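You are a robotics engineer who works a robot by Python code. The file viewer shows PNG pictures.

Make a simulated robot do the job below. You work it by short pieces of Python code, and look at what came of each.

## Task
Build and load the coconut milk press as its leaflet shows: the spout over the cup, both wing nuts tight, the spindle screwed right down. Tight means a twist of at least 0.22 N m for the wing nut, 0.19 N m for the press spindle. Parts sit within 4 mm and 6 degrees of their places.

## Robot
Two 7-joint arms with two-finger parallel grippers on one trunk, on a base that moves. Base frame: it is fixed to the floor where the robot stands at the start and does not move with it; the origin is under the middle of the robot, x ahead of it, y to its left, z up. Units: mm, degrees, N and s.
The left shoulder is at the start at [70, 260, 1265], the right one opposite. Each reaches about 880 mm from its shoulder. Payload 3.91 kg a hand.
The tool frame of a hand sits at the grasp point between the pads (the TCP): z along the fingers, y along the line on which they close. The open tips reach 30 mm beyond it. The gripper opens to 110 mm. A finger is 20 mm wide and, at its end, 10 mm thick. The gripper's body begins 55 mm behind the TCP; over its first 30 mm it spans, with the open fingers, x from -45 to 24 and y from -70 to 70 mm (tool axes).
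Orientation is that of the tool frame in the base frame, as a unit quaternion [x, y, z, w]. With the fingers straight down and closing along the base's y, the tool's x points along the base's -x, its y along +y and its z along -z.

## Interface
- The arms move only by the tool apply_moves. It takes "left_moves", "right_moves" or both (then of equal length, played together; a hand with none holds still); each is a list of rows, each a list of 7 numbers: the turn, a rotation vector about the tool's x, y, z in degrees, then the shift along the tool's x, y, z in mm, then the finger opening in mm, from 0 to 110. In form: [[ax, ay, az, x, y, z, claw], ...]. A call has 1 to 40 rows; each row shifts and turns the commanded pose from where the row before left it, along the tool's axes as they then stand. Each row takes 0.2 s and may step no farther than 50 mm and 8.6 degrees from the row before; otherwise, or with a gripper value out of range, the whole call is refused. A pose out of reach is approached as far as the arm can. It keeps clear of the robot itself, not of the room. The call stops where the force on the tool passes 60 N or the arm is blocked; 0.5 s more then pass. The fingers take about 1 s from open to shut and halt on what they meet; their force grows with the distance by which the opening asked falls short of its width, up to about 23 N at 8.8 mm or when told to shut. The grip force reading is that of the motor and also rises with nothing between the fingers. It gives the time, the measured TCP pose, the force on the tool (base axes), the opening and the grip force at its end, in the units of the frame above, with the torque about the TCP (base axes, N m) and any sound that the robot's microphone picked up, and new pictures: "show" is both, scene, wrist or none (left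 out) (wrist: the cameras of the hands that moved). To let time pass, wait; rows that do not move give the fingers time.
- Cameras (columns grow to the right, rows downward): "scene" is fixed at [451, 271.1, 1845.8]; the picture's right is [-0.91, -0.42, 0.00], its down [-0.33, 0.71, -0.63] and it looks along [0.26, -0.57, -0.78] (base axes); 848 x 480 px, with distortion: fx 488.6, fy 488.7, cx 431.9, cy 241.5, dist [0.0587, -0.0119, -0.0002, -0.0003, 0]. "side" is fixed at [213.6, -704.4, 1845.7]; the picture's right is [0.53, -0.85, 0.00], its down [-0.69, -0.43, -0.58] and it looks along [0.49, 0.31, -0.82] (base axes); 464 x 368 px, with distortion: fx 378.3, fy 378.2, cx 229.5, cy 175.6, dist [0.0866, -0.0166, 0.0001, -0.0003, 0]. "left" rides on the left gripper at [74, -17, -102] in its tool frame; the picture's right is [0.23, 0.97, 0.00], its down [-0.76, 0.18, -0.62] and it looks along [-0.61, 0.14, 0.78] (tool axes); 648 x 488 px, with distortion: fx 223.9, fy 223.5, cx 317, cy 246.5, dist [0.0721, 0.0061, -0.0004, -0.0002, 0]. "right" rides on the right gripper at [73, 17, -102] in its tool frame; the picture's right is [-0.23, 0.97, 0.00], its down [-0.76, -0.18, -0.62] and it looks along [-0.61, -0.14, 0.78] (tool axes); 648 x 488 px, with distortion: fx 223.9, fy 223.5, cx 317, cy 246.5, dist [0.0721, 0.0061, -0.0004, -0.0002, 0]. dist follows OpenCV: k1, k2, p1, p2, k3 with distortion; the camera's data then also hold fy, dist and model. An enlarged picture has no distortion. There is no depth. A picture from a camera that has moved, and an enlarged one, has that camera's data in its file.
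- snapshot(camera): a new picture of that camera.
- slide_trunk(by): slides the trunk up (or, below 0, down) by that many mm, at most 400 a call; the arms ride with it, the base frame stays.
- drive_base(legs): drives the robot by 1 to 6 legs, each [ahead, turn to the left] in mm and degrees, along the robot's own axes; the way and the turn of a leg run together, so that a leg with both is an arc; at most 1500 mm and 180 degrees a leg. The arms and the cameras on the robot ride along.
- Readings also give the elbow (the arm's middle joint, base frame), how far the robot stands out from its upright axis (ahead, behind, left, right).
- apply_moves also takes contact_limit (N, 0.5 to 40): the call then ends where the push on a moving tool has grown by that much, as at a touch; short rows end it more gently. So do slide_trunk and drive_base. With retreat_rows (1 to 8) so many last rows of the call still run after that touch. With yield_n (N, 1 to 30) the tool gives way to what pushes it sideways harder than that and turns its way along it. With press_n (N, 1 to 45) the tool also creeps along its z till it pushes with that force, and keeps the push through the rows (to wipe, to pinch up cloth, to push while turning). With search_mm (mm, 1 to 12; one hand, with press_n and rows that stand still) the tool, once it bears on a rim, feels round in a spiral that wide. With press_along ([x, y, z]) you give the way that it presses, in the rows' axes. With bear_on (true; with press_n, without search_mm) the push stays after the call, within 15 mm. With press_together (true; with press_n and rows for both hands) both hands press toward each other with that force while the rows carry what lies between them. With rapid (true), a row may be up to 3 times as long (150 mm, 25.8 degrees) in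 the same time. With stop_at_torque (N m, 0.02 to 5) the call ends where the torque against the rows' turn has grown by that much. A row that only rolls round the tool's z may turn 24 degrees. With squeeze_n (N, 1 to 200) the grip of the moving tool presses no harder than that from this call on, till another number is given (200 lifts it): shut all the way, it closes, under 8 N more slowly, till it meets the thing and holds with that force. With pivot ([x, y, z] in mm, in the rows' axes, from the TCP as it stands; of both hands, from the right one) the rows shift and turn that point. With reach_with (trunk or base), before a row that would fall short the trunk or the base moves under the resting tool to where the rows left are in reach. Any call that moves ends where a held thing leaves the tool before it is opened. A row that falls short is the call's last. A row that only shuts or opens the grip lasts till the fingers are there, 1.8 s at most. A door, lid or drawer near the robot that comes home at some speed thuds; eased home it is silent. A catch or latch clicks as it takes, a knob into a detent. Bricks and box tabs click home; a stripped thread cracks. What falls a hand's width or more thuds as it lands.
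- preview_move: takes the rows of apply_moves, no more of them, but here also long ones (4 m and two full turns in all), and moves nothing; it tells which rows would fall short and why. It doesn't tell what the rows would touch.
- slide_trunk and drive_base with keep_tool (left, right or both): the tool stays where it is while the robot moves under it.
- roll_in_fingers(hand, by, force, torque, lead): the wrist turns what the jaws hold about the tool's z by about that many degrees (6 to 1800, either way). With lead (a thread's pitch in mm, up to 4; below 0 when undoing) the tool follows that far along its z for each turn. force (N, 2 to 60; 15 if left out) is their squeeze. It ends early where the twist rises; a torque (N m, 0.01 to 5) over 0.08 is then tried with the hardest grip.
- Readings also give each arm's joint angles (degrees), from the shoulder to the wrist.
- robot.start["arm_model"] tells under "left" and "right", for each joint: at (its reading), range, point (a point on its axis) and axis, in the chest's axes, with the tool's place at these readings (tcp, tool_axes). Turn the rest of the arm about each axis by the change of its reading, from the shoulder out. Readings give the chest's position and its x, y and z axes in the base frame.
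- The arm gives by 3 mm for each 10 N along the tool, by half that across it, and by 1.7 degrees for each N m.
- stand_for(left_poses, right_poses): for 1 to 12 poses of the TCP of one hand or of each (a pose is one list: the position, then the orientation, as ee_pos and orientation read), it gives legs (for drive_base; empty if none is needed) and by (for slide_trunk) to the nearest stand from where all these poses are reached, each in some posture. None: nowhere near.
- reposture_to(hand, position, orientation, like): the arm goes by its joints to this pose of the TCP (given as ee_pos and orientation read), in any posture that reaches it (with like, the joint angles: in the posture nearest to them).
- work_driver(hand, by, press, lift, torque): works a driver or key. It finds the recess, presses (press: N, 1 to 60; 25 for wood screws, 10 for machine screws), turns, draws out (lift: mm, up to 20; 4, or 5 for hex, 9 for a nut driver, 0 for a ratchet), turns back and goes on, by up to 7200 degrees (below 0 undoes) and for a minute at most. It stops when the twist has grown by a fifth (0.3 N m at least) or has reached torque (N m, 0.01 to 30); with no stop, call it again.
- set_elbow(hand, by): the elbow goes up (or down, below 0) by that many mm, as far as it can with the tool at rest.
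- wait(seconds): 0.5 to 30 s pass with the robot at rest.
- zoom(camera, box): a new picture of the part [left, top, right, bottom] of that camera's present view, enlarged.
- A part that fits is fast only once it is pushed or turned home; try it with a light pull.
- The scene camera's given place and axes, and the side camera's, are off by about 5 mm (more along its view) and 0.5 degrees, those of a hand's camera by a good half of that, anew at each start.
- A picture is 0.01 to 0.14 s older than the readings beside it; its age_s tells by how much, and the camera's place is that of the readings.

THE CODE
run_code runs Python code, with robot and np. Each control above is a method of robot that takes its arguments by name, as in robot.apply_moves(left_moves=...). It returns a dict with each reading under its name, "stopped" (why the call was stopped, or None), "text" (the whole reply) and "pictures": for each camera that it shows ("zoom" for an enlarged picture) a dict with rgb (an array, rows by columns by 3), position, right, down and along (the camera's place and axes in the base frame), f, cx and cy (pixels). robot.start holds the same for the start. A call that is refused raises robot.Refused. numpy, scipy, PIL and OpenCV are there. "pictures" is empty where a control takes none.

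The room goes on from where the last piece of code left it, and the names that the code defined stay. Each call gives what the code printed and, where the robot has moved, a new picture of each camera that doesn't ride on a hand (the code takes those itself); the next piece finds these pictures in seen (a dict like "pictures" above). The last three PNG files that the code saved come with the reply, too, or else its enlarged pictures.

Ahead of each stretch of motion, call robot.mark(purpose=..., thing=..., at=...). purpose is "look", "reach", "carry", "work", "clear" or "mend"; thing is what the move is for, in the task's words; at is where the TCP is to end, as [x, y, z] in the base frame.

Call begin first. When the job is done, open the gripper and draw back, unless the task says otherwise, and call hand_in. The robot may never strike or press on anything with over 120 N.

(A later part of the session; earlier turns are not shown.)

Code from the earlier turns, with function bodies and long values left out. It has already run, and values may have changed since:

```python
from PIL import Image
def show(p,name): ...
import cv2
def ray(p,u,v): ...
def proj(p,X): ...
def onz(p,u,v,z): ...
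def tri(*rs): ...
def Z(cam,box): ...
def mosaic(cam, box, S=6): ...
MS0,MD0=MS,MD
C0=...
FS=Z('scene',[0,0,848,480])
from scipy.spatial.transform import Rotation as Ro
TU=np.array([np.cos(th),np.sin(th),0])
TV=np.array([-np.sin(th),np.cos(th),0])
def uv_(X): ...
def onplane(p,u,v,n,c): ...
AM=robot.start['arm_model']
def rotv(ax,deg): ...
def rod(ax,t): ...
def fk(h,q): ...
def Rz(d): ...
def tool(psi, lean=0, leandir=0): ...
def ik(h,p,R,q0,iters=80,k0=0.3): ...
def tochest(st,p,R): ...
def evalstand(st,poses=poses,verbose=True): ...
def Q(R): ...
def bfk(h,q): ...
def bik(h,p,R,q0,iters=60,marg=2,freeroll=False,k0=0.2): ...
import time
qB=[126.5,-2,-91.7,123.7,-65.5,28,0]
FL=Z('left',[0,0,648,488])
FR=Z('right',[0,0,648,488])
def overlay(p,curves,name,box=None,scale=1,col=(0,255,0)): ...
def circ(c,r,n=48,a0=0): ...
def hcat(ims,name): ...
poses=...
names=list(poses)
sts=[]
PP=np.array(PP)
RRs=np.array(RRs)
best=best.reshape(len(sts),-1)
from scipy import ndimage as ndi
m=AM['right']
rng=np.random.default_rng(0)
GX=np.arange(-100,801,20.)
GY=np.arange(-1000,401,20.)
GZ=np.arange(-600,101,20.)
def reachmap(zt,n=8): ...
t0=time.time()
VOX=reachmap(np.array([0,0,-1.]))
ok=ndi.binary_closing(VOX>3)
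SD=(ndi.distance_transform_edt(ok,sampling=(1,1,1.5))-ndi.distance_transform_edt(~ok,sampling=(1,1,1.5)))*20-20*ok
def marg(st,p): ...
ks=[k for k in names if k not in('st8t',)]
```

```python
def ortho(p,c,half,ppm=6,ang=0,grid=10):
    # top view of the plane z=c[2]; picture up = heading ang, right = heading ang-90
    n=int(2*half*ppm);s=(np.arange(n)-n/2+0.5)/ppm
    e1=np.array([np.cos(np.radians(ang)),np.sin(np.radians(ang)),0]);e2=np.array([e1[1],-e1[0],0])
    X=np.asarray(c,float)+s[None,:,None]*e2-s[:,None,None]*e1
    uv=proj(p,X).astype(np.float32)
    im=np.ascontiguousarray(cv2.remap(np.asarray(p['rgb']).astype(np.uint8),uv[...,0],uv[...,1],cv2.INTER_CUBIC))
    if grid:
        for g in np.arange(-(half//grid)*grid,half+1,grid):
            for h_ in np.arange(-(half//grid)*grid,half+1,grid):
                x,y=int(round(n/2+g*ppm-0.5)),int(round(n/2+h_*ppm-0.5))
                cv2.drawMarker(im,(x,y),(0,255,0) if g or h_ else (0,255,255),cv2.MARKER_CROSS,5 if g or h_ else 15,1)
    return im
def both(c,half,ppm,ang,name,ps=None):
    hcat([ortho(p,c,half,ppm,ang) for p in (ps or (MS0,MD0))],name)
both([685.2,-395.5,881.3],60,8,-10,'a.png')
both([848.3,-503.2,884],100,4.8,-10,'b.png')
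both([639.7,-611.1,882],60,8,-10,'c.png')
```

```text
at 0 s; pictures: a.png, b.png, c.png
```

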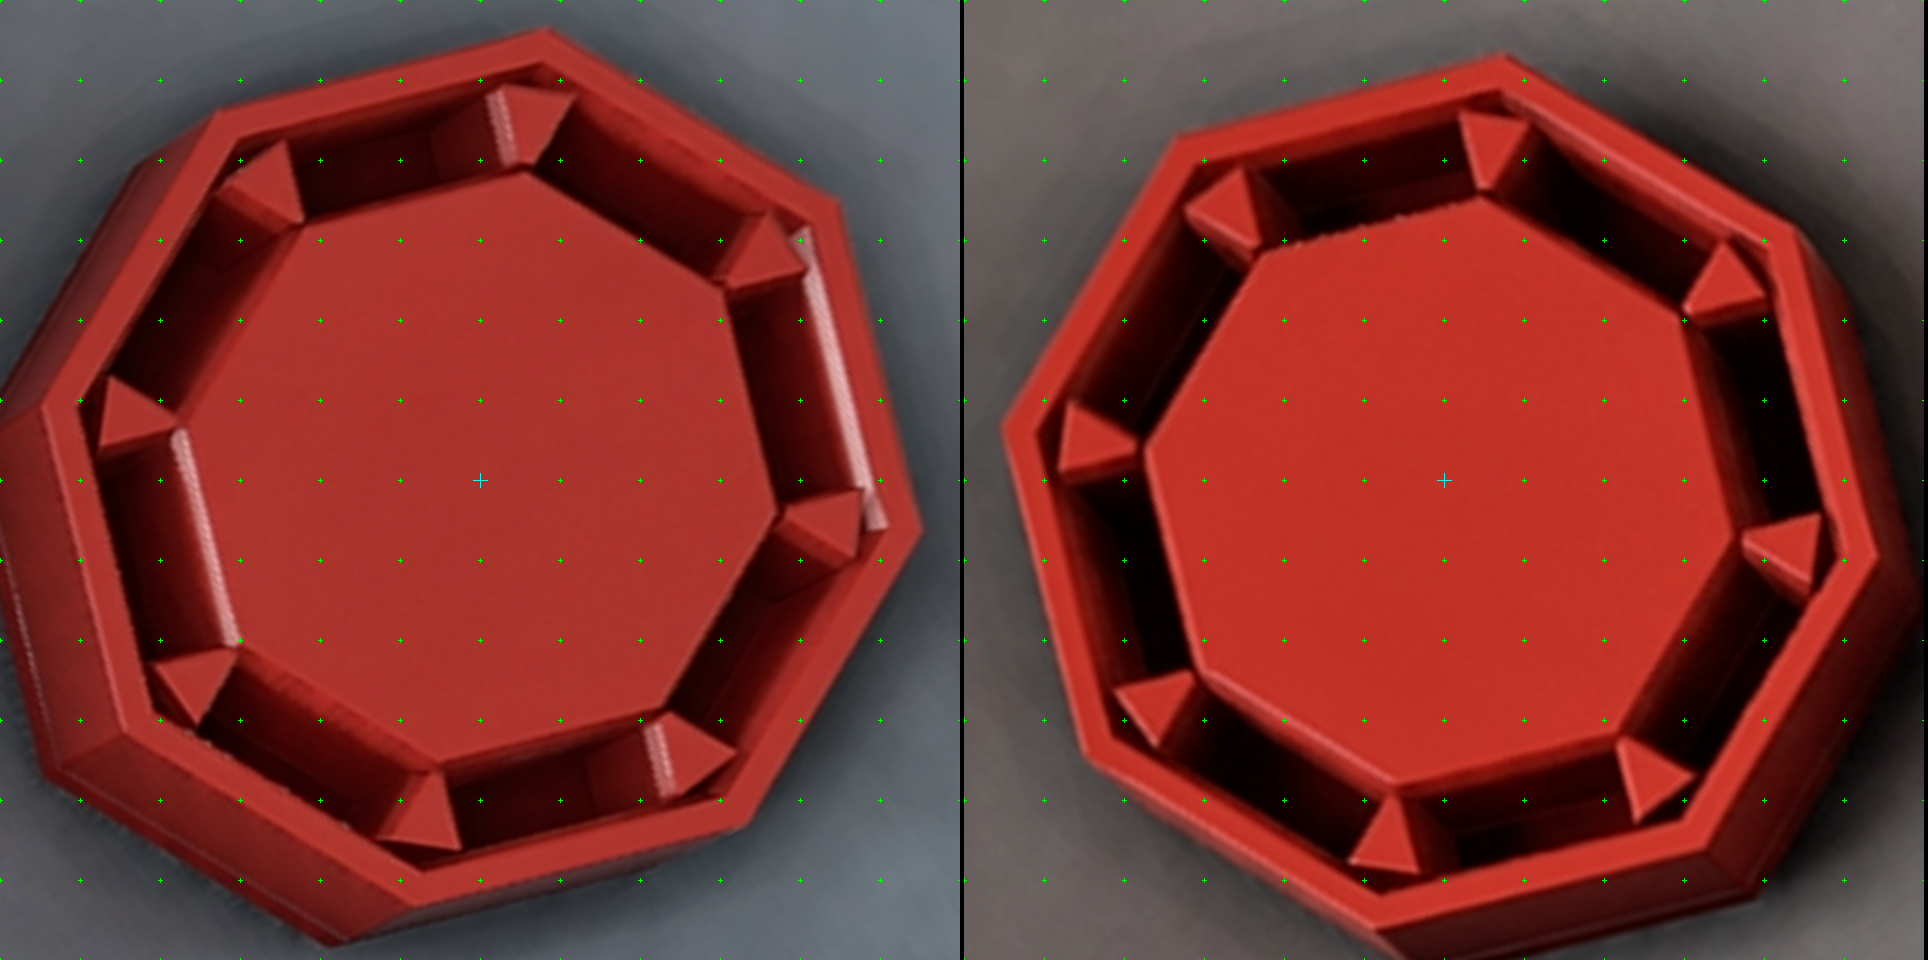

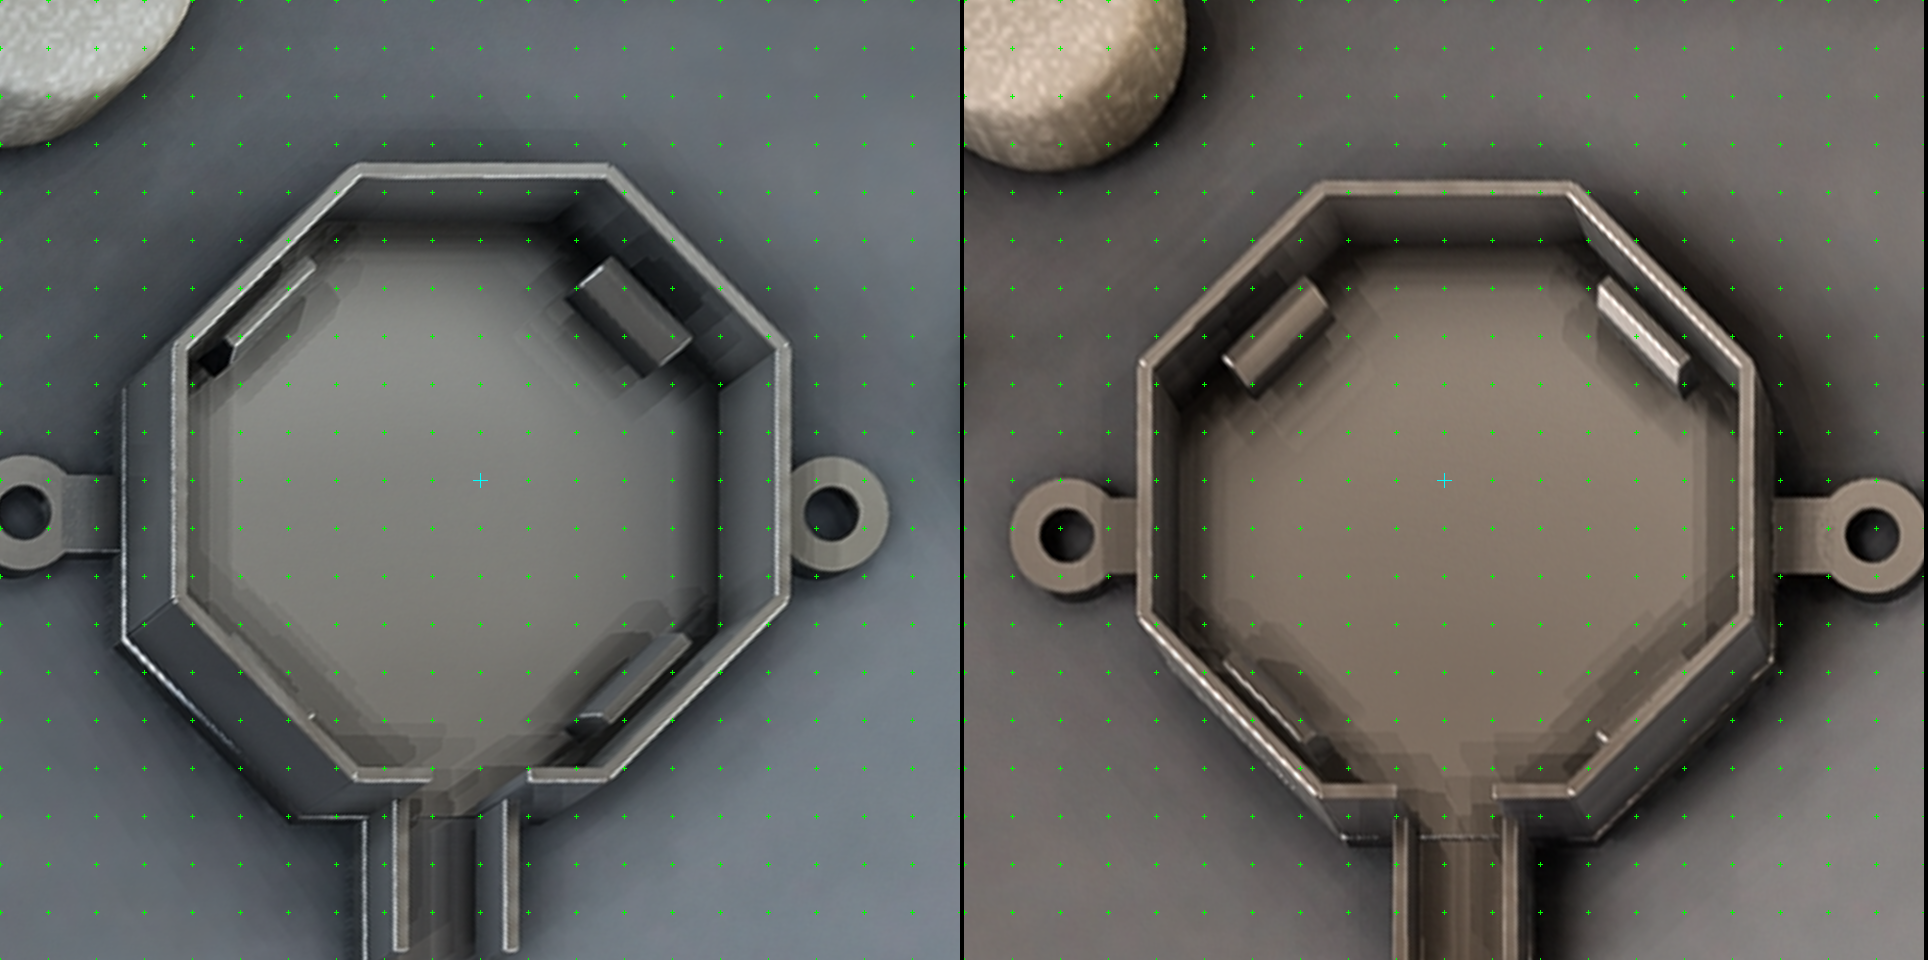

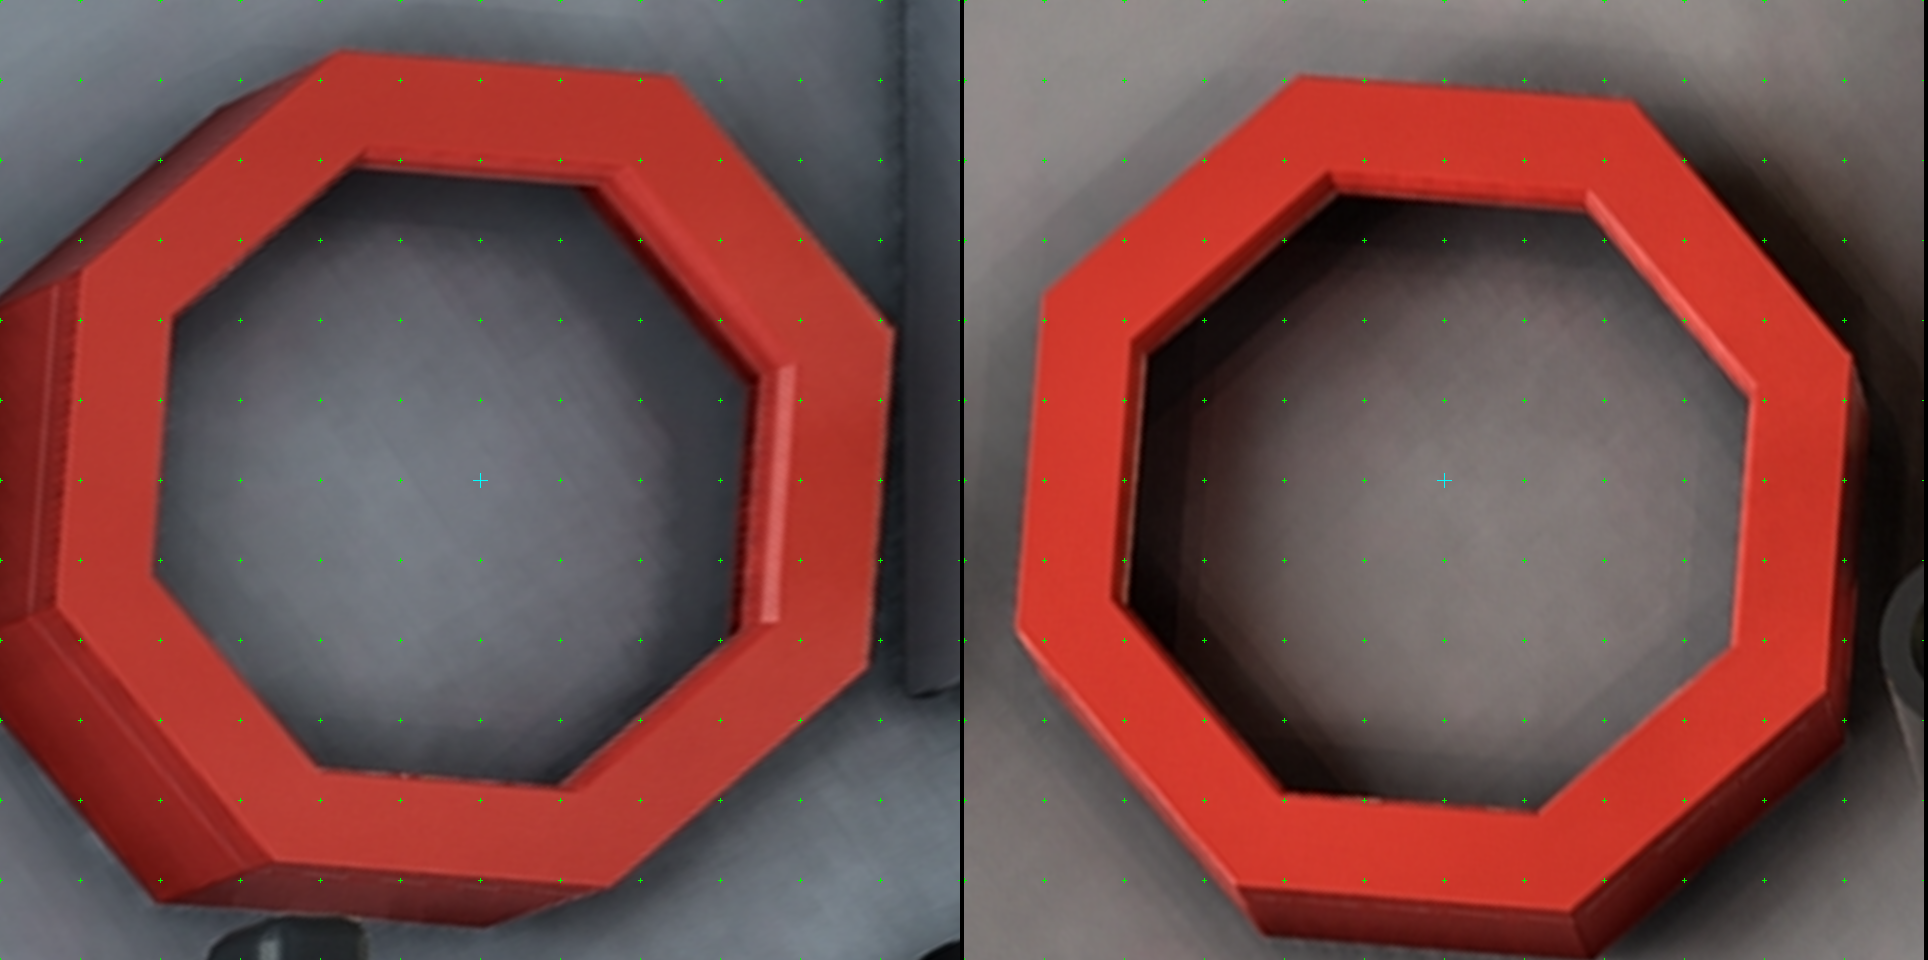

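```python
def vcat(ims,name):
    W=max(i.shape[1] for i in ims);o=np.vstack([np.pad(i,((0,4),(0,W-i.shape[1]),(0,0))) for i in ims])
    if name: Image.fromarray(o).save(name)
    return o
def sheet(items,name,half=40,ppm=6,ang=-10,ps=None):
    hcat([vcat([ortho(p,c,half,ppm,ang) for p in (ps or (MS0,MD0))],None) for c in items],name)
P0={k:tri(ray(MS0,*a),ray(MD0,*b))[0] for k,(a,b) in C0.items()}
sheet([P0['cakeB'],P0['green'],P0['cup'],P0['ring']],'a.png')
sheet([[650.5,-504,875],P0['spin'],P0['nutA'],P0['nutB']],'b.png')
sheet([P0['st1'],P0['slvA'],P0['rodR_top'],P0['bar_nut']],'c.png',half=20,ppm=12)
```

```text
at 0 s; pictures: a.png, b.png, c.png
```

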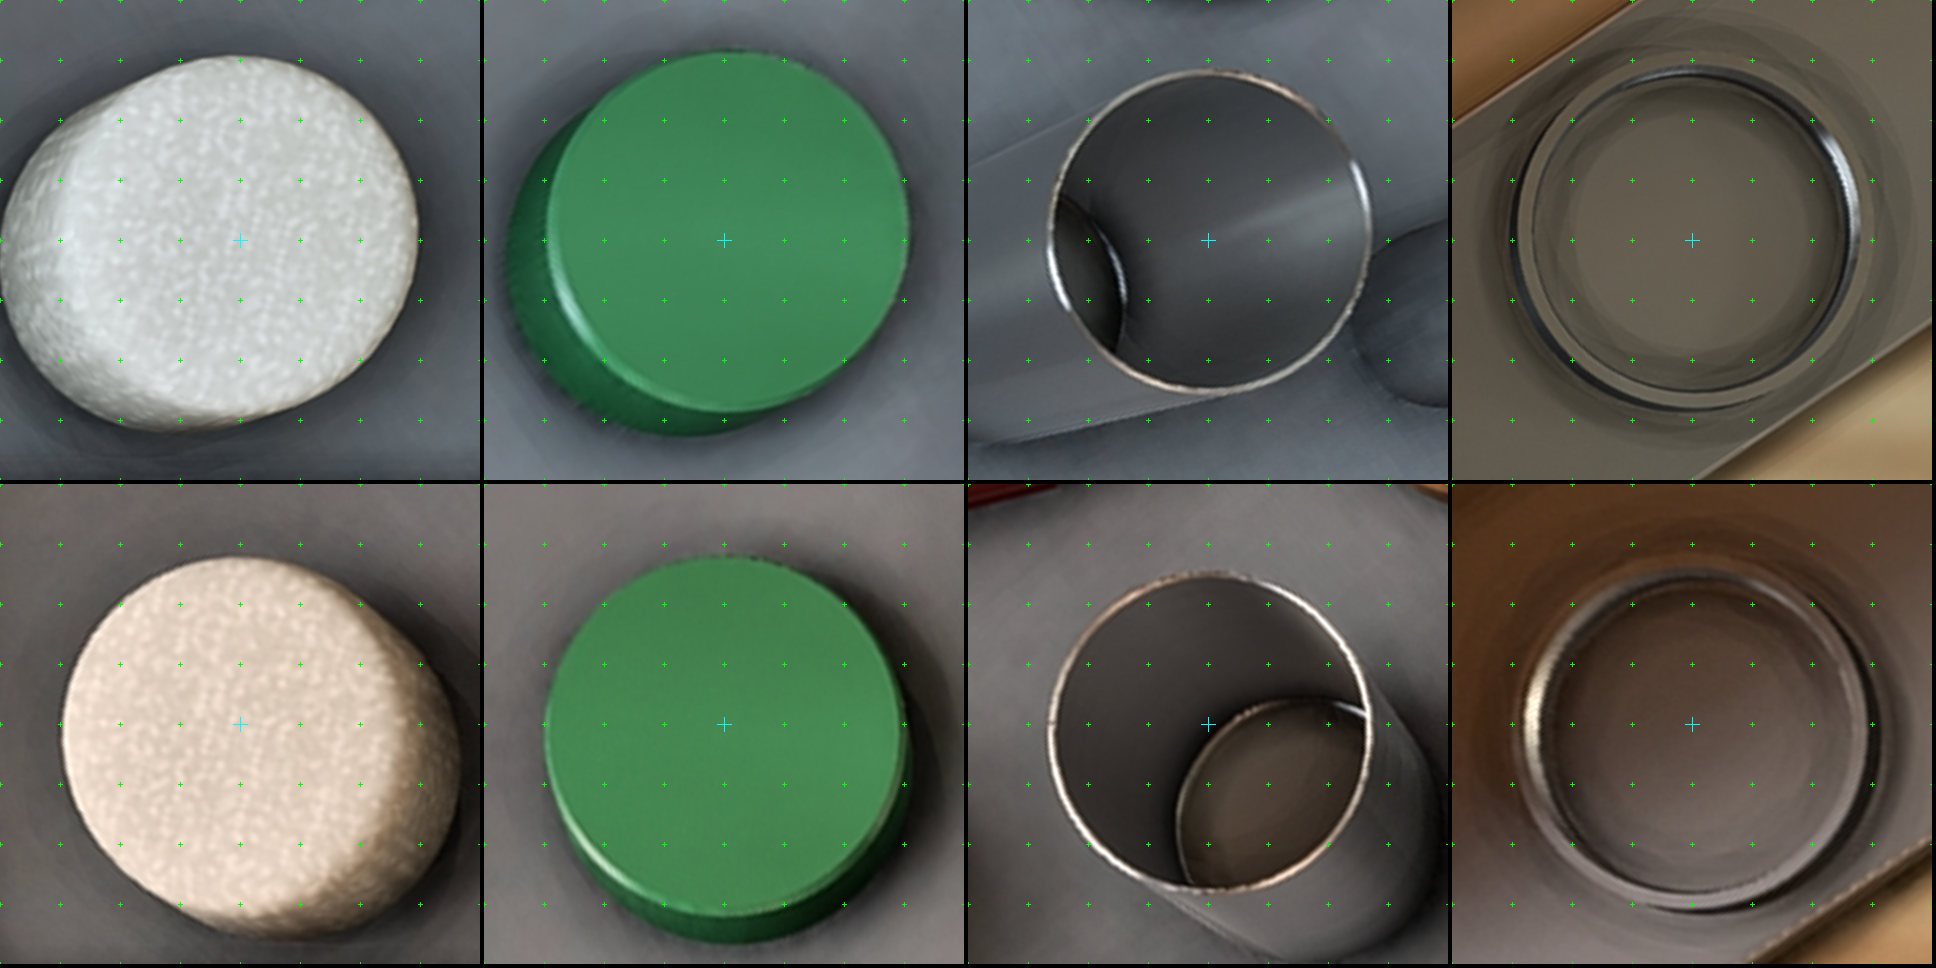

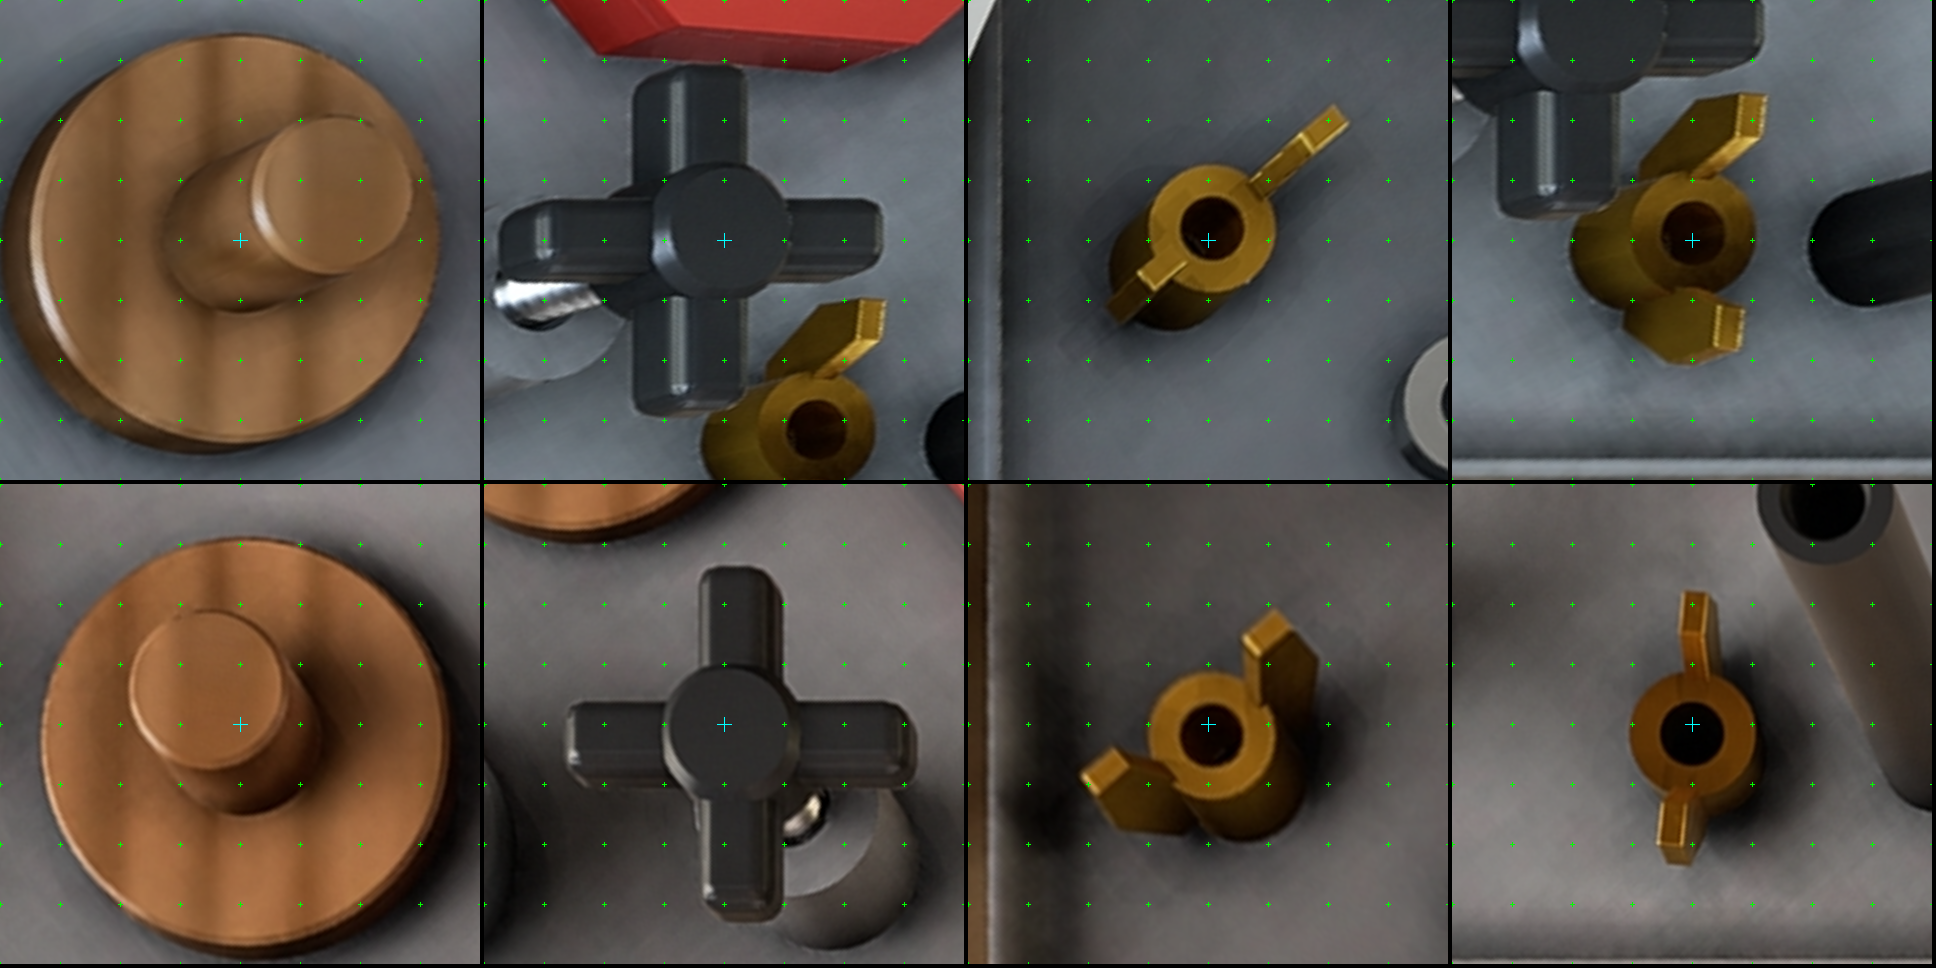

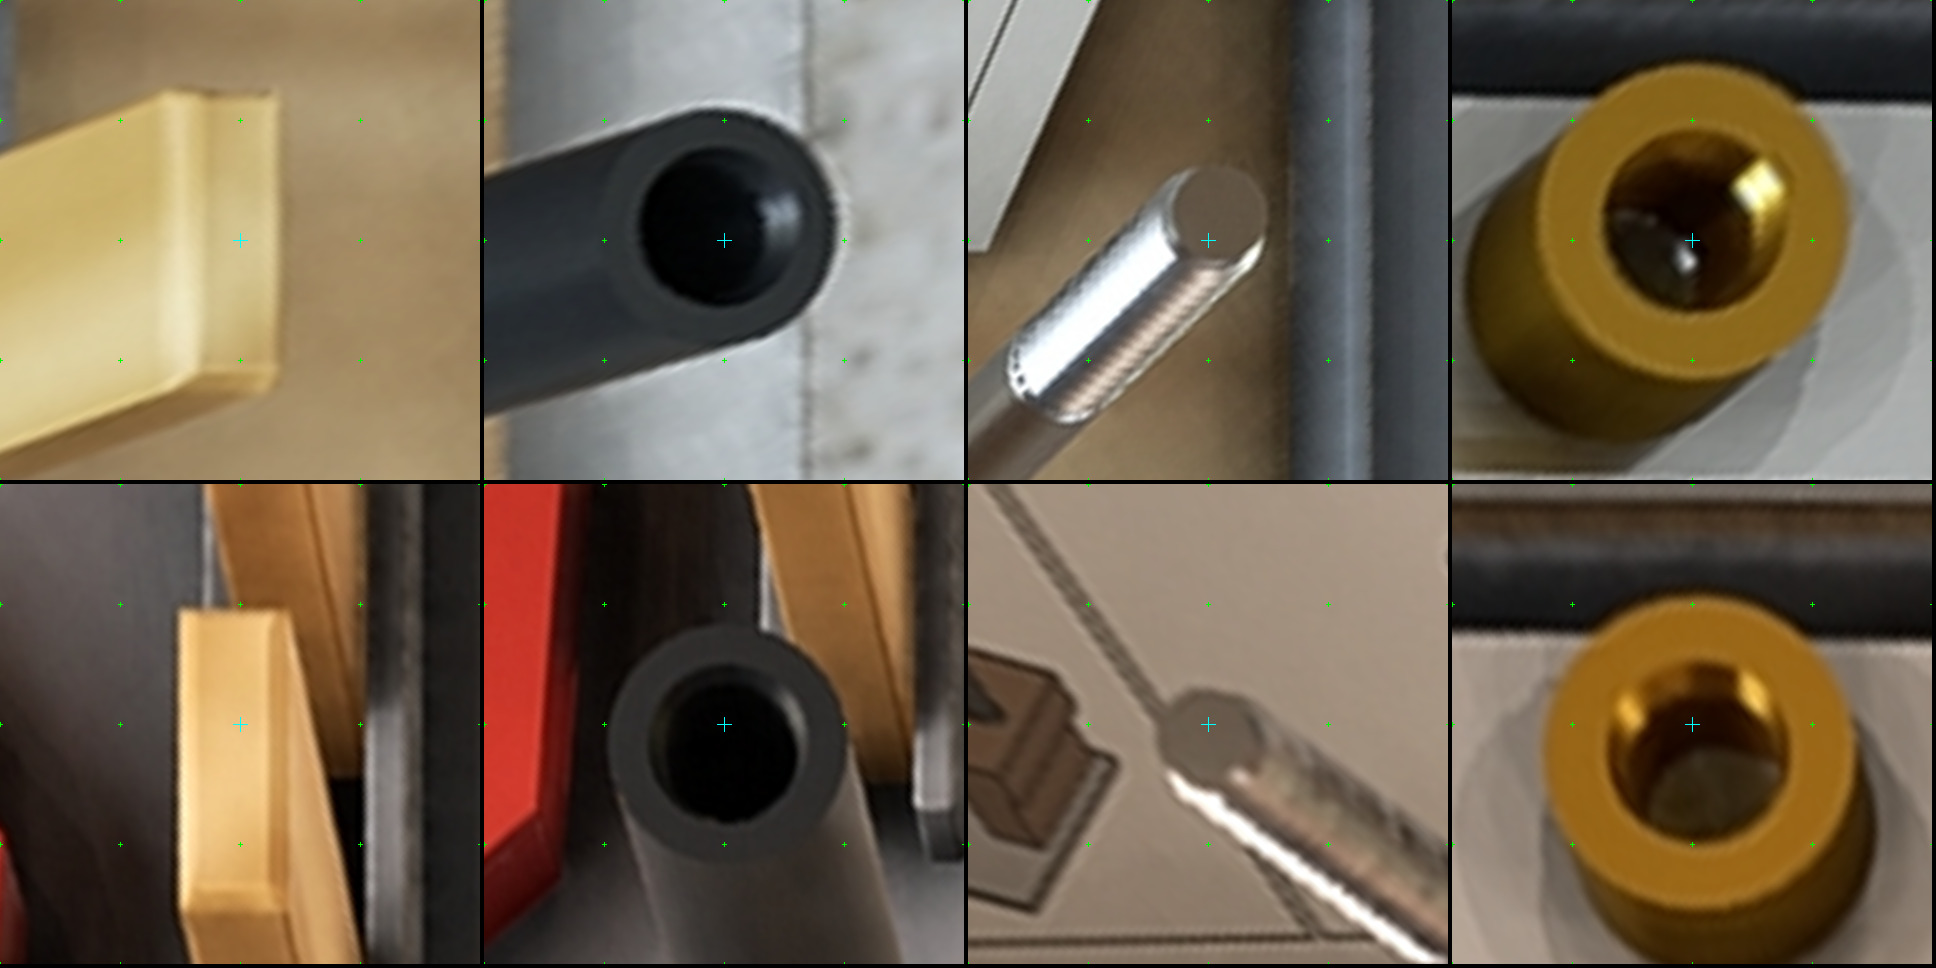

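```python
CAL={c:np.zeros(6) for c in ['scene','side','left','right']}
INTR={'scene':(488.6,488.7,431.9,241.5,0.0587,-0.0119,848,480),'side':(378.3,378.2,229.5,175.6,0.0866,-0.0166,464,368),'left':(223.9,223.5,317,246.5,0.0721,0.0061,648,488),'right':(223.9,223.5,317,246.5,0.0721,0.0061,648,488)}
def cal(p,d=None):
    d=CAL[p['cam']] if d is None else d
    R=np.array([p['right'],p['down'],p['along']],float).T
    U,_,Vt=np.linalg.svd(R);R=U@Vt
    R2=R@Ro.from_rotvec(np.radians(d[3:])).as_matrix()
    o=dict(p);o.update(position=np.array(p['position'])+R@d[:3],right=R2[:,0],down=R2[:,1],along=R2[:,2]);return o
MS0['cam']='scene';MD0['cam']='side'
def pixbox(cam,pose,Xs,pad=0):
    fx,fy,cx,cy,k1,k2,W,H=INTR[cam]
    X=np.atleast_2d(Xs)-pose['position'];z=X@pose['along'];x=X@pose['right']/z;y=X@pose['down']/z
    r2=x*x+y*y;g=1+k1*r2+k2*r2*r2;u=cx+fx*x*g;v=cy+fy*y*g
    return [max(0,u.min()-pad),max(0,v.min()-pad),min(W,u.max()+pad),min(H,v.max()+pad)]
def look(cam,Xs,r=10,S=6):
    pose=Z(cam,[100,100,200,200]);pose['cam']=cam;pose=cal(pose)
    Xs=np.atleast_2d(np.asarray(Xs,float));Xs=np.vstack([Xs+d for d in np.vstack([np.eye(3),-np.eye(3)])*r])
    b=pixbox(cam,pose,Xs,3);W,H=INTR[cam][6:]
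    b[0]=min(b[0],W-W/S);b[1]=min(b[1],H-H/S)
    p=mosaic(cam,b,S);p['cam']=cam;return p
t0=time.time()
V={}
V['r0a']=look('right',[P0[k] for k in ['cakeB','cup','slvA','slvB','nutB','hoop','floor']],30)
V['r0b']=look('right',[P0['rodL_top']],15)
print(time.time()-t0,V['r0a']['rgb'].shape)
show(V['r0a'],'a.png')
STAND=180*TU-280*TV;print(STAND)
for p_,psi in [([430,-300,1150],170),([440,-300,1130],170),([420,-300,1100],170)]:
    pc=np.array(p_,float)-[1.5,-0.7,1265]
    q,ep,er,pts=bik('right',pc[None],tool(psi)[None],np.array([[126,10,-90,110,-60,28,-130.]]),iters=120,k0=0.1);print(q,ep,er,pts[0,3])
```

```text
10.16283130645752 (497, 1043, 3)
[ 128.11 -307.23    0.  ]
[[ 148.16   29.91 -145.    130.93  -47.59   23.81 -170.  ]] [23.28] [4.49] [ 269.2  -433.07  272.93]
[[ 144.48   29.36 -145.    129.85  -47.43   20.78 -170.  ]] [24.47] [4.85] [ 287.25 -429.85  260.9 ]
[[ 117.1    45.38 -104.11  134.38  -82.     15.64 -170.  ]] [17.5] [3.09] [ 328.97 -508.07  124.32]
at 0 s; pictures: a.png
```

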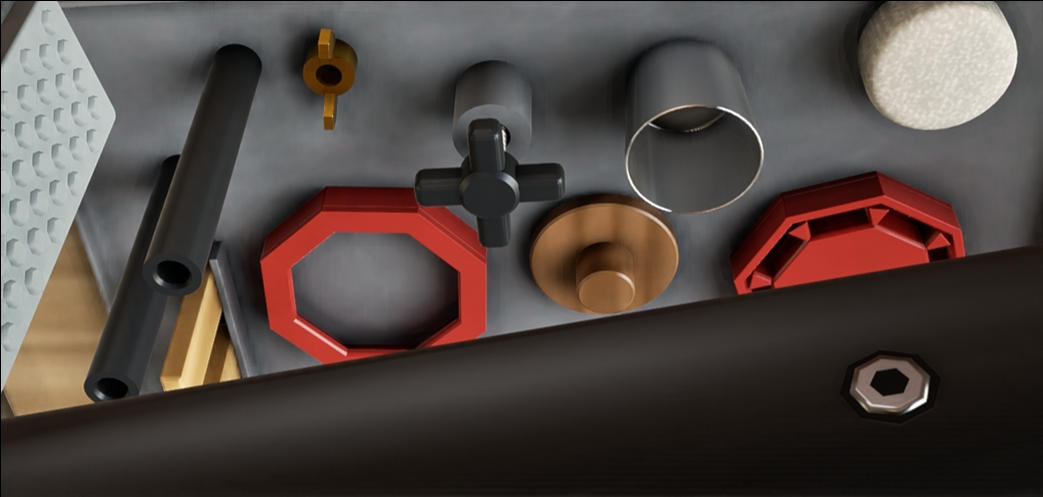

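```python
SEEDS=np.array([qB,[100,30,-60,70,-40,30,0],[150,50,-120,80,-40,30,0],[130,50,-110,120,-70,10,0]],float)
def solve(st,p,R,seeds=SEEDS,freeroll=True):
    pc,Rc=tochest(st,p,R);n=len(seeds)
    q,ep,er,pts=bik('right',np.tile(pc,(n,1)),np.tile(Rc,(n,1,1)),seeds,freeroll=freeroll,marg=2,iters=100,k0=0.06)
    lo,hi=AM['right']['Rg'].T;mg=np.minimum(q-lo,hi-q)[:,:6].min(1)
    i=np.argmin(ep+5*er-0.05*mg+100*(q[:,1]>90));q=q[i].copy();q[6]=(q[6]+180)%360-180
    return q,ep[i],er[i],Rz(st[2])@pts[i,3]+[st[0],st[1],st[3]]
for hd,z in [(15,1340),(25,1300)]:
    st=(STAND[0],STAND[1],hd,z);print('heading',hd,'trunk',z)
    for k,(p,R) in poses.items():
        q,ep,er,el=solve(st,p,R);psi=np.degrees(np.arctan2(R[1,0],R[0,0]))
        print(f'{k:6s}',np.round(q),int(ep),round(er,1),'psi0',int((psi+q[6]+180)%360-180),'elbow uv',np.round(uv_(el)))
```

```text
heading 15 trunk 1340
cup    [  82.   38. -115.  121.  -67.  -20.  165.] 0 0.0 psi0 5 elbow uv [ 724. -544. 1283.]
cupP   [  81.   -9. -110.   62.  -70.    1.  154.] 0 0.0 psi0 -2 elbow uv [ 644. -250. 1273.]
pan    [  79.   14. -145.   22.  -43.   45.   61.] 18 2.8 psi0 -39 elbow uv [ 710. -397. 1242.]
panHi  [ 110.  -21. -145.   40.  -47.   56.   69.] 30 5.5 psi0 3 elbow uv [ 593. -206. 1432.]
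floor  [  80.   28. -110.   90.  -65.   -9.  156.] 0 0.0 psi0 -13 elbow uv [ 726. -478. 1269.]
cakeB  [  80.   21. -115.  109.  -66.  -18. -179.] 0 0.0 psi0 11 elbow uv [ 722. -434. 1263.]
st1    [  81.   74. -105.  110.  -68.  -10.  149.] 0 0.0 psi0 -40 elbow uv [ 623. -752. 1312.]
st1h   [  97.   76. -111.  115.  -77.   -4.  153.] 0 0.0 psi0 -36 elbow uv [ 616. -760. 1344.]
st6    [  83.   38. -121.   28.  -65.   28.  113.] 0 0.0 psi0 -77 elbow uv [ 724. -549. 1284.]
st7    [  82.   32. -145.   21.  -47.   49.  129.] 16 2.7 psi0 -61 elbow uv [ 725. -518. 1271.]
st8    [  83.   32. -145.   21.  -40.   50.  134.] 51 7.5 psi0 -56 elbow uv [ 726. -516. 1273.]
st8t   [ 58.  36.  -2.  23. -41. -57.  38.] 0 0.0 psi0 -151 elbow uv [ 697. -569. 1202.]
green  [  76.   34. -114.   31.  -62.   20.  120.] 0 0.0 psi0 -69 elbow uv [ 721. -519. 1249.]
cakeA  [  74.    3. -145.    5.  -42.   54.  155.] 74 10.5 psi0 -34 elbow uv [ 680. -338. 1213.]
bar    [ 58.  17.   6.  21.  -1. -60.   9.] 14 0.5 psi0 178 elbow uv [ 693. -450. 1174.]
nutA   [ 60.   0.   0.  20.  -0. -80.  -5.] 10 0.5 psi0 -165 elbow uv [ 665. -342. 1178.]
nutB   [  67.   64. -105.  127.  -65.  -29.  173.] 0 0.0 psi0 -17 elbow uv [ 649. -709. 1257.]
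slvB   [  91.   75. -113.  140.  -75.  -17.  178.] 0 0.0 psi0 -12 elbow uv [ 619. -756. 1330.]
slvHi  [ 126.  -21. -139.   59.  -37.   60.  179.] 57 4.9 psi0 23 elbow uv [ 553. -222. 1527.]
rodL   [ 96. -21. -98.  37. -82.  11. 140.] 40 6.3 psi0 -15 elbow uv [ 592. -192. 1374.]
rodR   [ 104.  -11. -128.   47.  -68.   38.  142.] 0 0.0 psi0 -14 elbow uv [ 639. -246. 1412.]
ctr    [  96.  -21. -139.   43.  -52.   40.  157.] 9 1.6 psi0 0 elbow uv [ 602. -199. 1355.]
heading 25 trunk 1300
cup    [  87.   51. -117.  135.  -70.  -21.  175.] 0 0.0 psi0 15 elbow uv [ 757. -531. 1273.]
cupP   [  90.    5. -114.   84.  -66.    2.  170.] 0 0.0 psi0 14 elbow uv [ 700. -238. 1286.]
pan    [  81.   33. -116.   31.  -66.   22.   40.] 0 0.0 psi0 -60 elbow uv [ 759. -412. 1237.]
panHi  [ 113.  -13. -145.   41.  -58.   60.   63.] 13 1.8 psi0 -3 elbow uv [ 609. -169. 1419.]
floor  [  85.   44. -111.  105.  -67.  -10.  165.] 0 0.0 psi0 -4 elbow uv [ 763. -481. 1262.]
cakeB  [  85.   33. -117.  124.  -67.  -19. -167.] 0 0.0 psi0 23 elbow uv [ 762. -410. 1258.]
st1    [ 77.  92. -96. 119. -73.  -8. 150.] 0 0.0 psi0 -40 elbow uv [ 616. -755. 1294.]
st1h   [ 136.   86. -145.  120.  -82.   -1.  158.] 38 1.6 psi0 -32 elbow uv [ 644. -731. 1316.]
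st6    [  89.   63. -112.   52.  -71.   13.  116.] 0 0.0 psi0 -74 elbow uv [ 734. -605. 1285.]
st7    [  87.   48. -135.   24.  -63.   41.  113.] 0 0.0 psi0 -77 elbow uv [ 759. -516. 1262.]
st8    [  82.   42. -145.   13.  -52.   55.  121.] 24 4.0 psi0 -69 elbow uv [ 759. -486. 1235.]
st8t   [  82.   62. -101.   45.  -55.    3.  112.] 0 0.0 psi0 -77 elbow uv [ 734. -601. 1264.]
green  [  80.   58. -107.   58.  -65.    9.  127.] 0 0.0 psi0 -62 elbow uv [ 742. -577. 1253.]
cakeA  [  79.   16. -145.   12.  -48.   53.  150.] 32 5.0 psi0 -40 elbow uv [ 728. -318. 1203.]
bar    [  78.   40. -106.   29.  -52.    5.  121.] 0 0.0 psi0 -68 elbow uv [ 759. -462. 1228.]
nutA   [  82.   17. -125.   27.  -64.   29.  114.] 0 0.0 psi0 -45 elbow uv [ 734. -315. 1234.]
nutB   [  66.   80. -104.  138.  -66.  -30.  177.] 0 0.0 psi0 -13 elbow uv [ 665. -707. 1256.]
slvB   [  92.   96. -105.  142.  -82.   -7.  170.] 24 2.7 psi0 -19 elbow uv [ 598. -768. 1292.]
slvHi  [ 125.  -21. -145.   45.  -56.   69.  164.] 6 1.3 psi0 7 elbow uv [ 543. -156. 1478.]
rodL   [ 110.  -20. -136.   44.  -62.   50.  160.] 0 0.0 psi0 3 elbow uv [ 577. -138. 1396.]
rodR   [ 111.    8. -123.   69.  -70.   30.  151.] 0 0.0 psi0 -4 elbow uv [ 695. -268. 1422.]
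ctr    [  99.   -4. -121.   56.  -68.   25.  153.] 0 0.0 psi0 -3 elbow uv [ 664. -197. 1345.]
at 0 s; pictures: none, as the robot has not moved
```

```python
def solveN(sts,plist,seeds=SEEDS):
    PP=[];RRs=[]
    for st in sts:
        for p,R in plist:
            pc,Rc=tochest(st,p,R);PP.append(pc);RRs.append(Rc)
    PP=np.array(PP);RRs=np.array(RRs);lo,hi=AM['right']['Rg'].T;best=np.full(len(PP),-1e9)
    for s in seeds:
        q,ep,er,pts=bik('right',PP,RRs,np.tile(s,(len(PP),1)),freeroll=True,marg=1,iters=90,k0=0.08)
        mg=np.minimum(q-lo,hi-q)[:,:6].min(1);sc=np.where(ep+5*er<1.5,mg,-(ep+5*er));sc=np.where(q[:,1]>88,np.minimum(sc,0),sc)
        best=np.maximum(best,sc)
    return best.reshape(len(sts),-1)
pz={'cup':([568,-453,925],tool(24)),'cupH':([568,-453,1020],tool(24)),'cupP':([631,-143,925],tool(24)),'pan':([907,-514,900],tool(80)),'panH':([907,-514,960],tool(80)),
'panHi':([782,-75,1150],tool(114)),'panP':([782,-75,960],tool(114)),'floor':([685,-395,900],tool(0)),'flHi':([727,-100,1140],tool(114)),
'st1':([624,-688,960],tool(0)),'st1h':([624,-688,1010],tool(0)),'st3h':([713,-703,1010],tool(0)),'st6h':([846,-727,1000],tool(170)),'st7':([890,-735,960],tool(170,10,-10)),'st8':([935,-743,960],tool(170,15,-10)),'st8h':([935,-743,1000],tool(170,15,-10)),
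'slotF':([764,-84,1060],tool(0)),'slotL':([710,-63,1060],tool(0))}
sts=[];lab=[]
for v in [-230,-280,-330]:
  for hd in [17,22,27,32]:
    for z in [1290,1350]:
        b=180*TU+v*TV;sts.append((b[0],b[1],hd,z));lab.append(f'{v} {hd} {z}')
B=solveN(sts,list(pz.values()))
print(' '*12,' '.join(f'{k:>5s}' for k in pz))
for l,row in zip(lab,B):print(l,' '.join(f'{x:5.0f}' for x in row))
```

```text
cup  cupH  cupP   pan  panH panHi  panP floor  flHi   st1  st1h  st3h  st6h   st7   st8  st8h slotF slotL
-230 17 1290    11     3    18     4    13   -17   -11    17    14     7     1     3     8    19    21    20     7     9
-230 17 1350    16     7    17   -15     4    -6   -24    19    15    18     9    10    14    20    18    21     6     9
-230 22 1290     7   -11    18    18    12     5    11    16    16     0     0     1     7    18    19    20    14    15
-230 22 1350    16     3    18    11    18    12     2    19    16     0     0     9    13    25    21    20    14    15
-230 27 1290     4   -33    18    16    12    13    15    15    15     0     0     0     5    18    24    19    14    16
-230 27 1350    12    -4    18    23    16    13    17    19    16     0     0     0    12    26    19    23    14    16
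-230 32 1290     1   -58    17    16    11    12    15    15    14     0     0     0     2    18    23    17    14    16
-230 32 1350    10   -22    18    22    16    13    16    20    15     0     0     0    12    28    25    27    15    16
-280 17 1290    15     7    16    -6     3   -50   -52    17     2     7     1     5     9    18    21    19   -25   -18
-280 17 1350    16    11    16   -26    -6   -45   -64    19     3    16     9    11    13    25    21    21   -28   -24
-280 22 1290    11     2    17    18    13   -44   -37    17    12     0   -11     1     7    18    24    19     1     6
-280 22 1350    16     7    17     2    18   -35   -51    19    13    18     9    10    13    24    20    22    -2     5
-280 27 1290     6   -15    18    16    12    -9    -3    16    15     0     0   -92     6    17    22    18    15    14
-280 27 1350    15     2    18    22    16     1   -21    19    15     0     0     9    13    25    27    25    15    14
-280 32 1290     3   -38    18    16    12     8    16    15    14     0     0     0     3    18    22    17    13    15
-280 32 1350    12    -9    18    22    16    13    12    19    15     0     0     0    12    27    31    25    14    15
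-330 17 1290    16    12     8   -26   -13   -92   -98    18   -41     9     4     7     9    18    20    21   -71   -71
-330 17 1350    17    16     6   -41   -26   -89  -110    19   -39    15    10    12    13    24    22    21   -75   -75
-330 22 1290    15     7    16     4    12   -69   -69    17   -10     7     1     4     8    17    22    18   -42   -28
-330 22 1350    16    12    15   -17     4   -63   -81    19    -4    16     9    10    13    23    20    25   -44   -31
-330 27 1290    11     2    17    17    12   -64   -54    17     7     0   -24     1     7    17    22    17   -31     3
-330 27 1350    16     7    17    11    17   -56   -73    19    10    19     0     9    13    24    29    24   -32     1
-330 32 1290     7   -14    17    16    12   -41   -29    16    14     0     0     0     4    17    22    16     3    14
-330 32 1350    15     3    18    22    16   -30   -39    19    14     0     0     0    12    25    30    24     3    14
at 0 s; pictures: none, as the robot has not moved
```

```python
S=dict(robot.start)
def upd(r):
    global S
    S=r;return r
def pose(h='right'): return np.array(S[h+'_ee_pos'],float),Ro.from_quat(S[h+'_orientation']).as_matrix()
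def stand(): 
    c=S['chest position'];return (c[0],c[1],S['robot x, y, heading'][2],c[2])
def brief(r=None,h='right'):
    r=r or S;R=Ro.from_quat(r[h+'_orientation']).as_matrix()
    print('t',r['time'],'stopped:',r['stopped'],'| pos',np.array(r[h+'_ee_pos']),'psi %.2f'%np.degrees(np.arctan2(R[1,0],R[0,0])),'zaxis',np.round(R[:,2],4).tolist(),'| F',np.array(r[h+'_contact_force']),'M',np.array(r[h+'_moment']),'| open',r[h+'_opening'],'grip',r[h+'_finger_force'],'| q',np.round(r[h+'_joint angles']),'trunk',r['chest position'][2])
    known=set(robot.start.keys())
    ex=[l for l in r['text'].split('\n') if l.split(':')[0] not in known]
    if ex: print('   ',' / '.join(ex))
robot.mark(purpose='reach',thing='cup',at=[568,-453,925])
upd(robot.slide_trunk(by=80));brief()
tgt=np.array([425,-315,1140.]);Rt=tool(2)
q,ep,er,el=solve(stand(),tgt,Rt);print(q,ep,er,el)
if ep<1:
    upd(robot.reposture_to(hand='right',position=tgt.tolist(),orientation=Q(Rt),like=q.tolist()));brief();print(S['text'])
```

```text
t 1.6 stopped: None | pos [ 319.8 -455.8 1299.5] psi 180.00 zaxis [0.0, 0.0, -1.0] | F [-0.3  0.3 -0.5] M [ 0.    0.   -0.03] | open 110.1 grip 0.1 | q [  3. 130.  10. 130. -70.  38. 140.] trunk 1344.8
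[ 119.01   46.9  -118.66  127.77  -72.86   11.28  -14.36] 1.9065862296939058e-13 2.751597451654323e-14 [ 320.08 -518.94 1467.04]
t 5.9 stopped: None | pos [ 425.2 -316.1 1140.1] psi 2.06 zaxis [0.002, 0.002, -1.0] | F [-0.1 -0.1  0. ] M [-0.02  0.01 -0.01] | open 110.1 grip 0.0 | q [ 118.   47. -118.  128.  -73.   11.  -15.] trunk 1347.5
time: 5.9
left_ee_pos: [316.6, -12.7, 1239.5]
left_orientation: [0.001, 1.0, 0.0, 0.0]
left_contact_force: [-0.6, 0.5, 0.0]
left_moment: [-0.06, -0.02, -0.02]
left_opening: 109.8
left_finger_force: 0.0
left_joint angles: [126.3, -2.0, -91.9, 123.8, -65.4, 27.7, -138.6]
left_elbow: [374.3, 217.5, 1568.0]
right_ee_pos: [425.2, -316.1, 1140.1]
right_orientation: [1.0, 0.018, 0.001, -0.001]
right_contact_force: [-0.1, -0.1, 0.0]
right_moment: [-0.02, 0.01, -0.01]
right_opening: 110.1
right_finger_force: 0.0
right_joint angles: [118.5, 47.3, -118.4, 127.9, -73.0, 10.7, -14.6]
right_elbow: [321.1, -522.2, 1466.9]
trunk travel left (down, up): [-855.0, 85.0]
robot x, y, heading: [2.7, 0.0, -0.0]
stands out: [526.0, 284.0, 323.0, 597.0]
chest position: [0.8, -0.4, 1347.5]
chest axes: [[1.0, 0.0, -0.0002], [0.0, 1.0, 0.0], [0.0002, 0.0, 1.0]]
at 6 s; pictures: scene, side
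```

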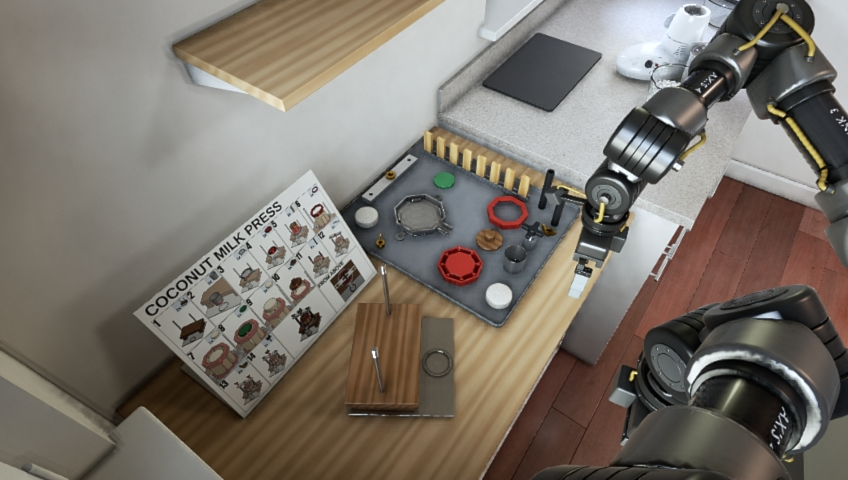

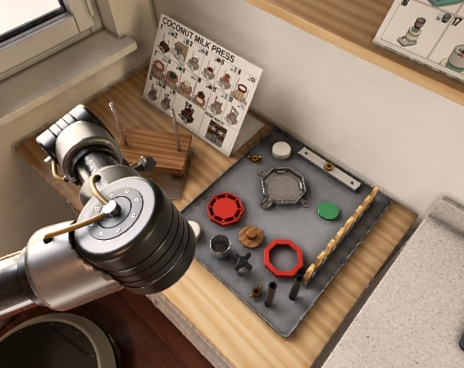

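```python
a=Z('right',[0,0,648,488])
cur=[circ([0,0,0],690),circ([137.7,-253,0],690)]
overlay(a,cur,'a.png',scale=1.6)
V['r1']=look('right',[P0[k] for k in ['cakeB','cup','slvA','slvB','nutB','hoop','floor']],30)
show(V['r1'],'b.png')
overlay(FS,cur,'c.png')
```

```text
at 6 s; pictures: a.png, c.png
```

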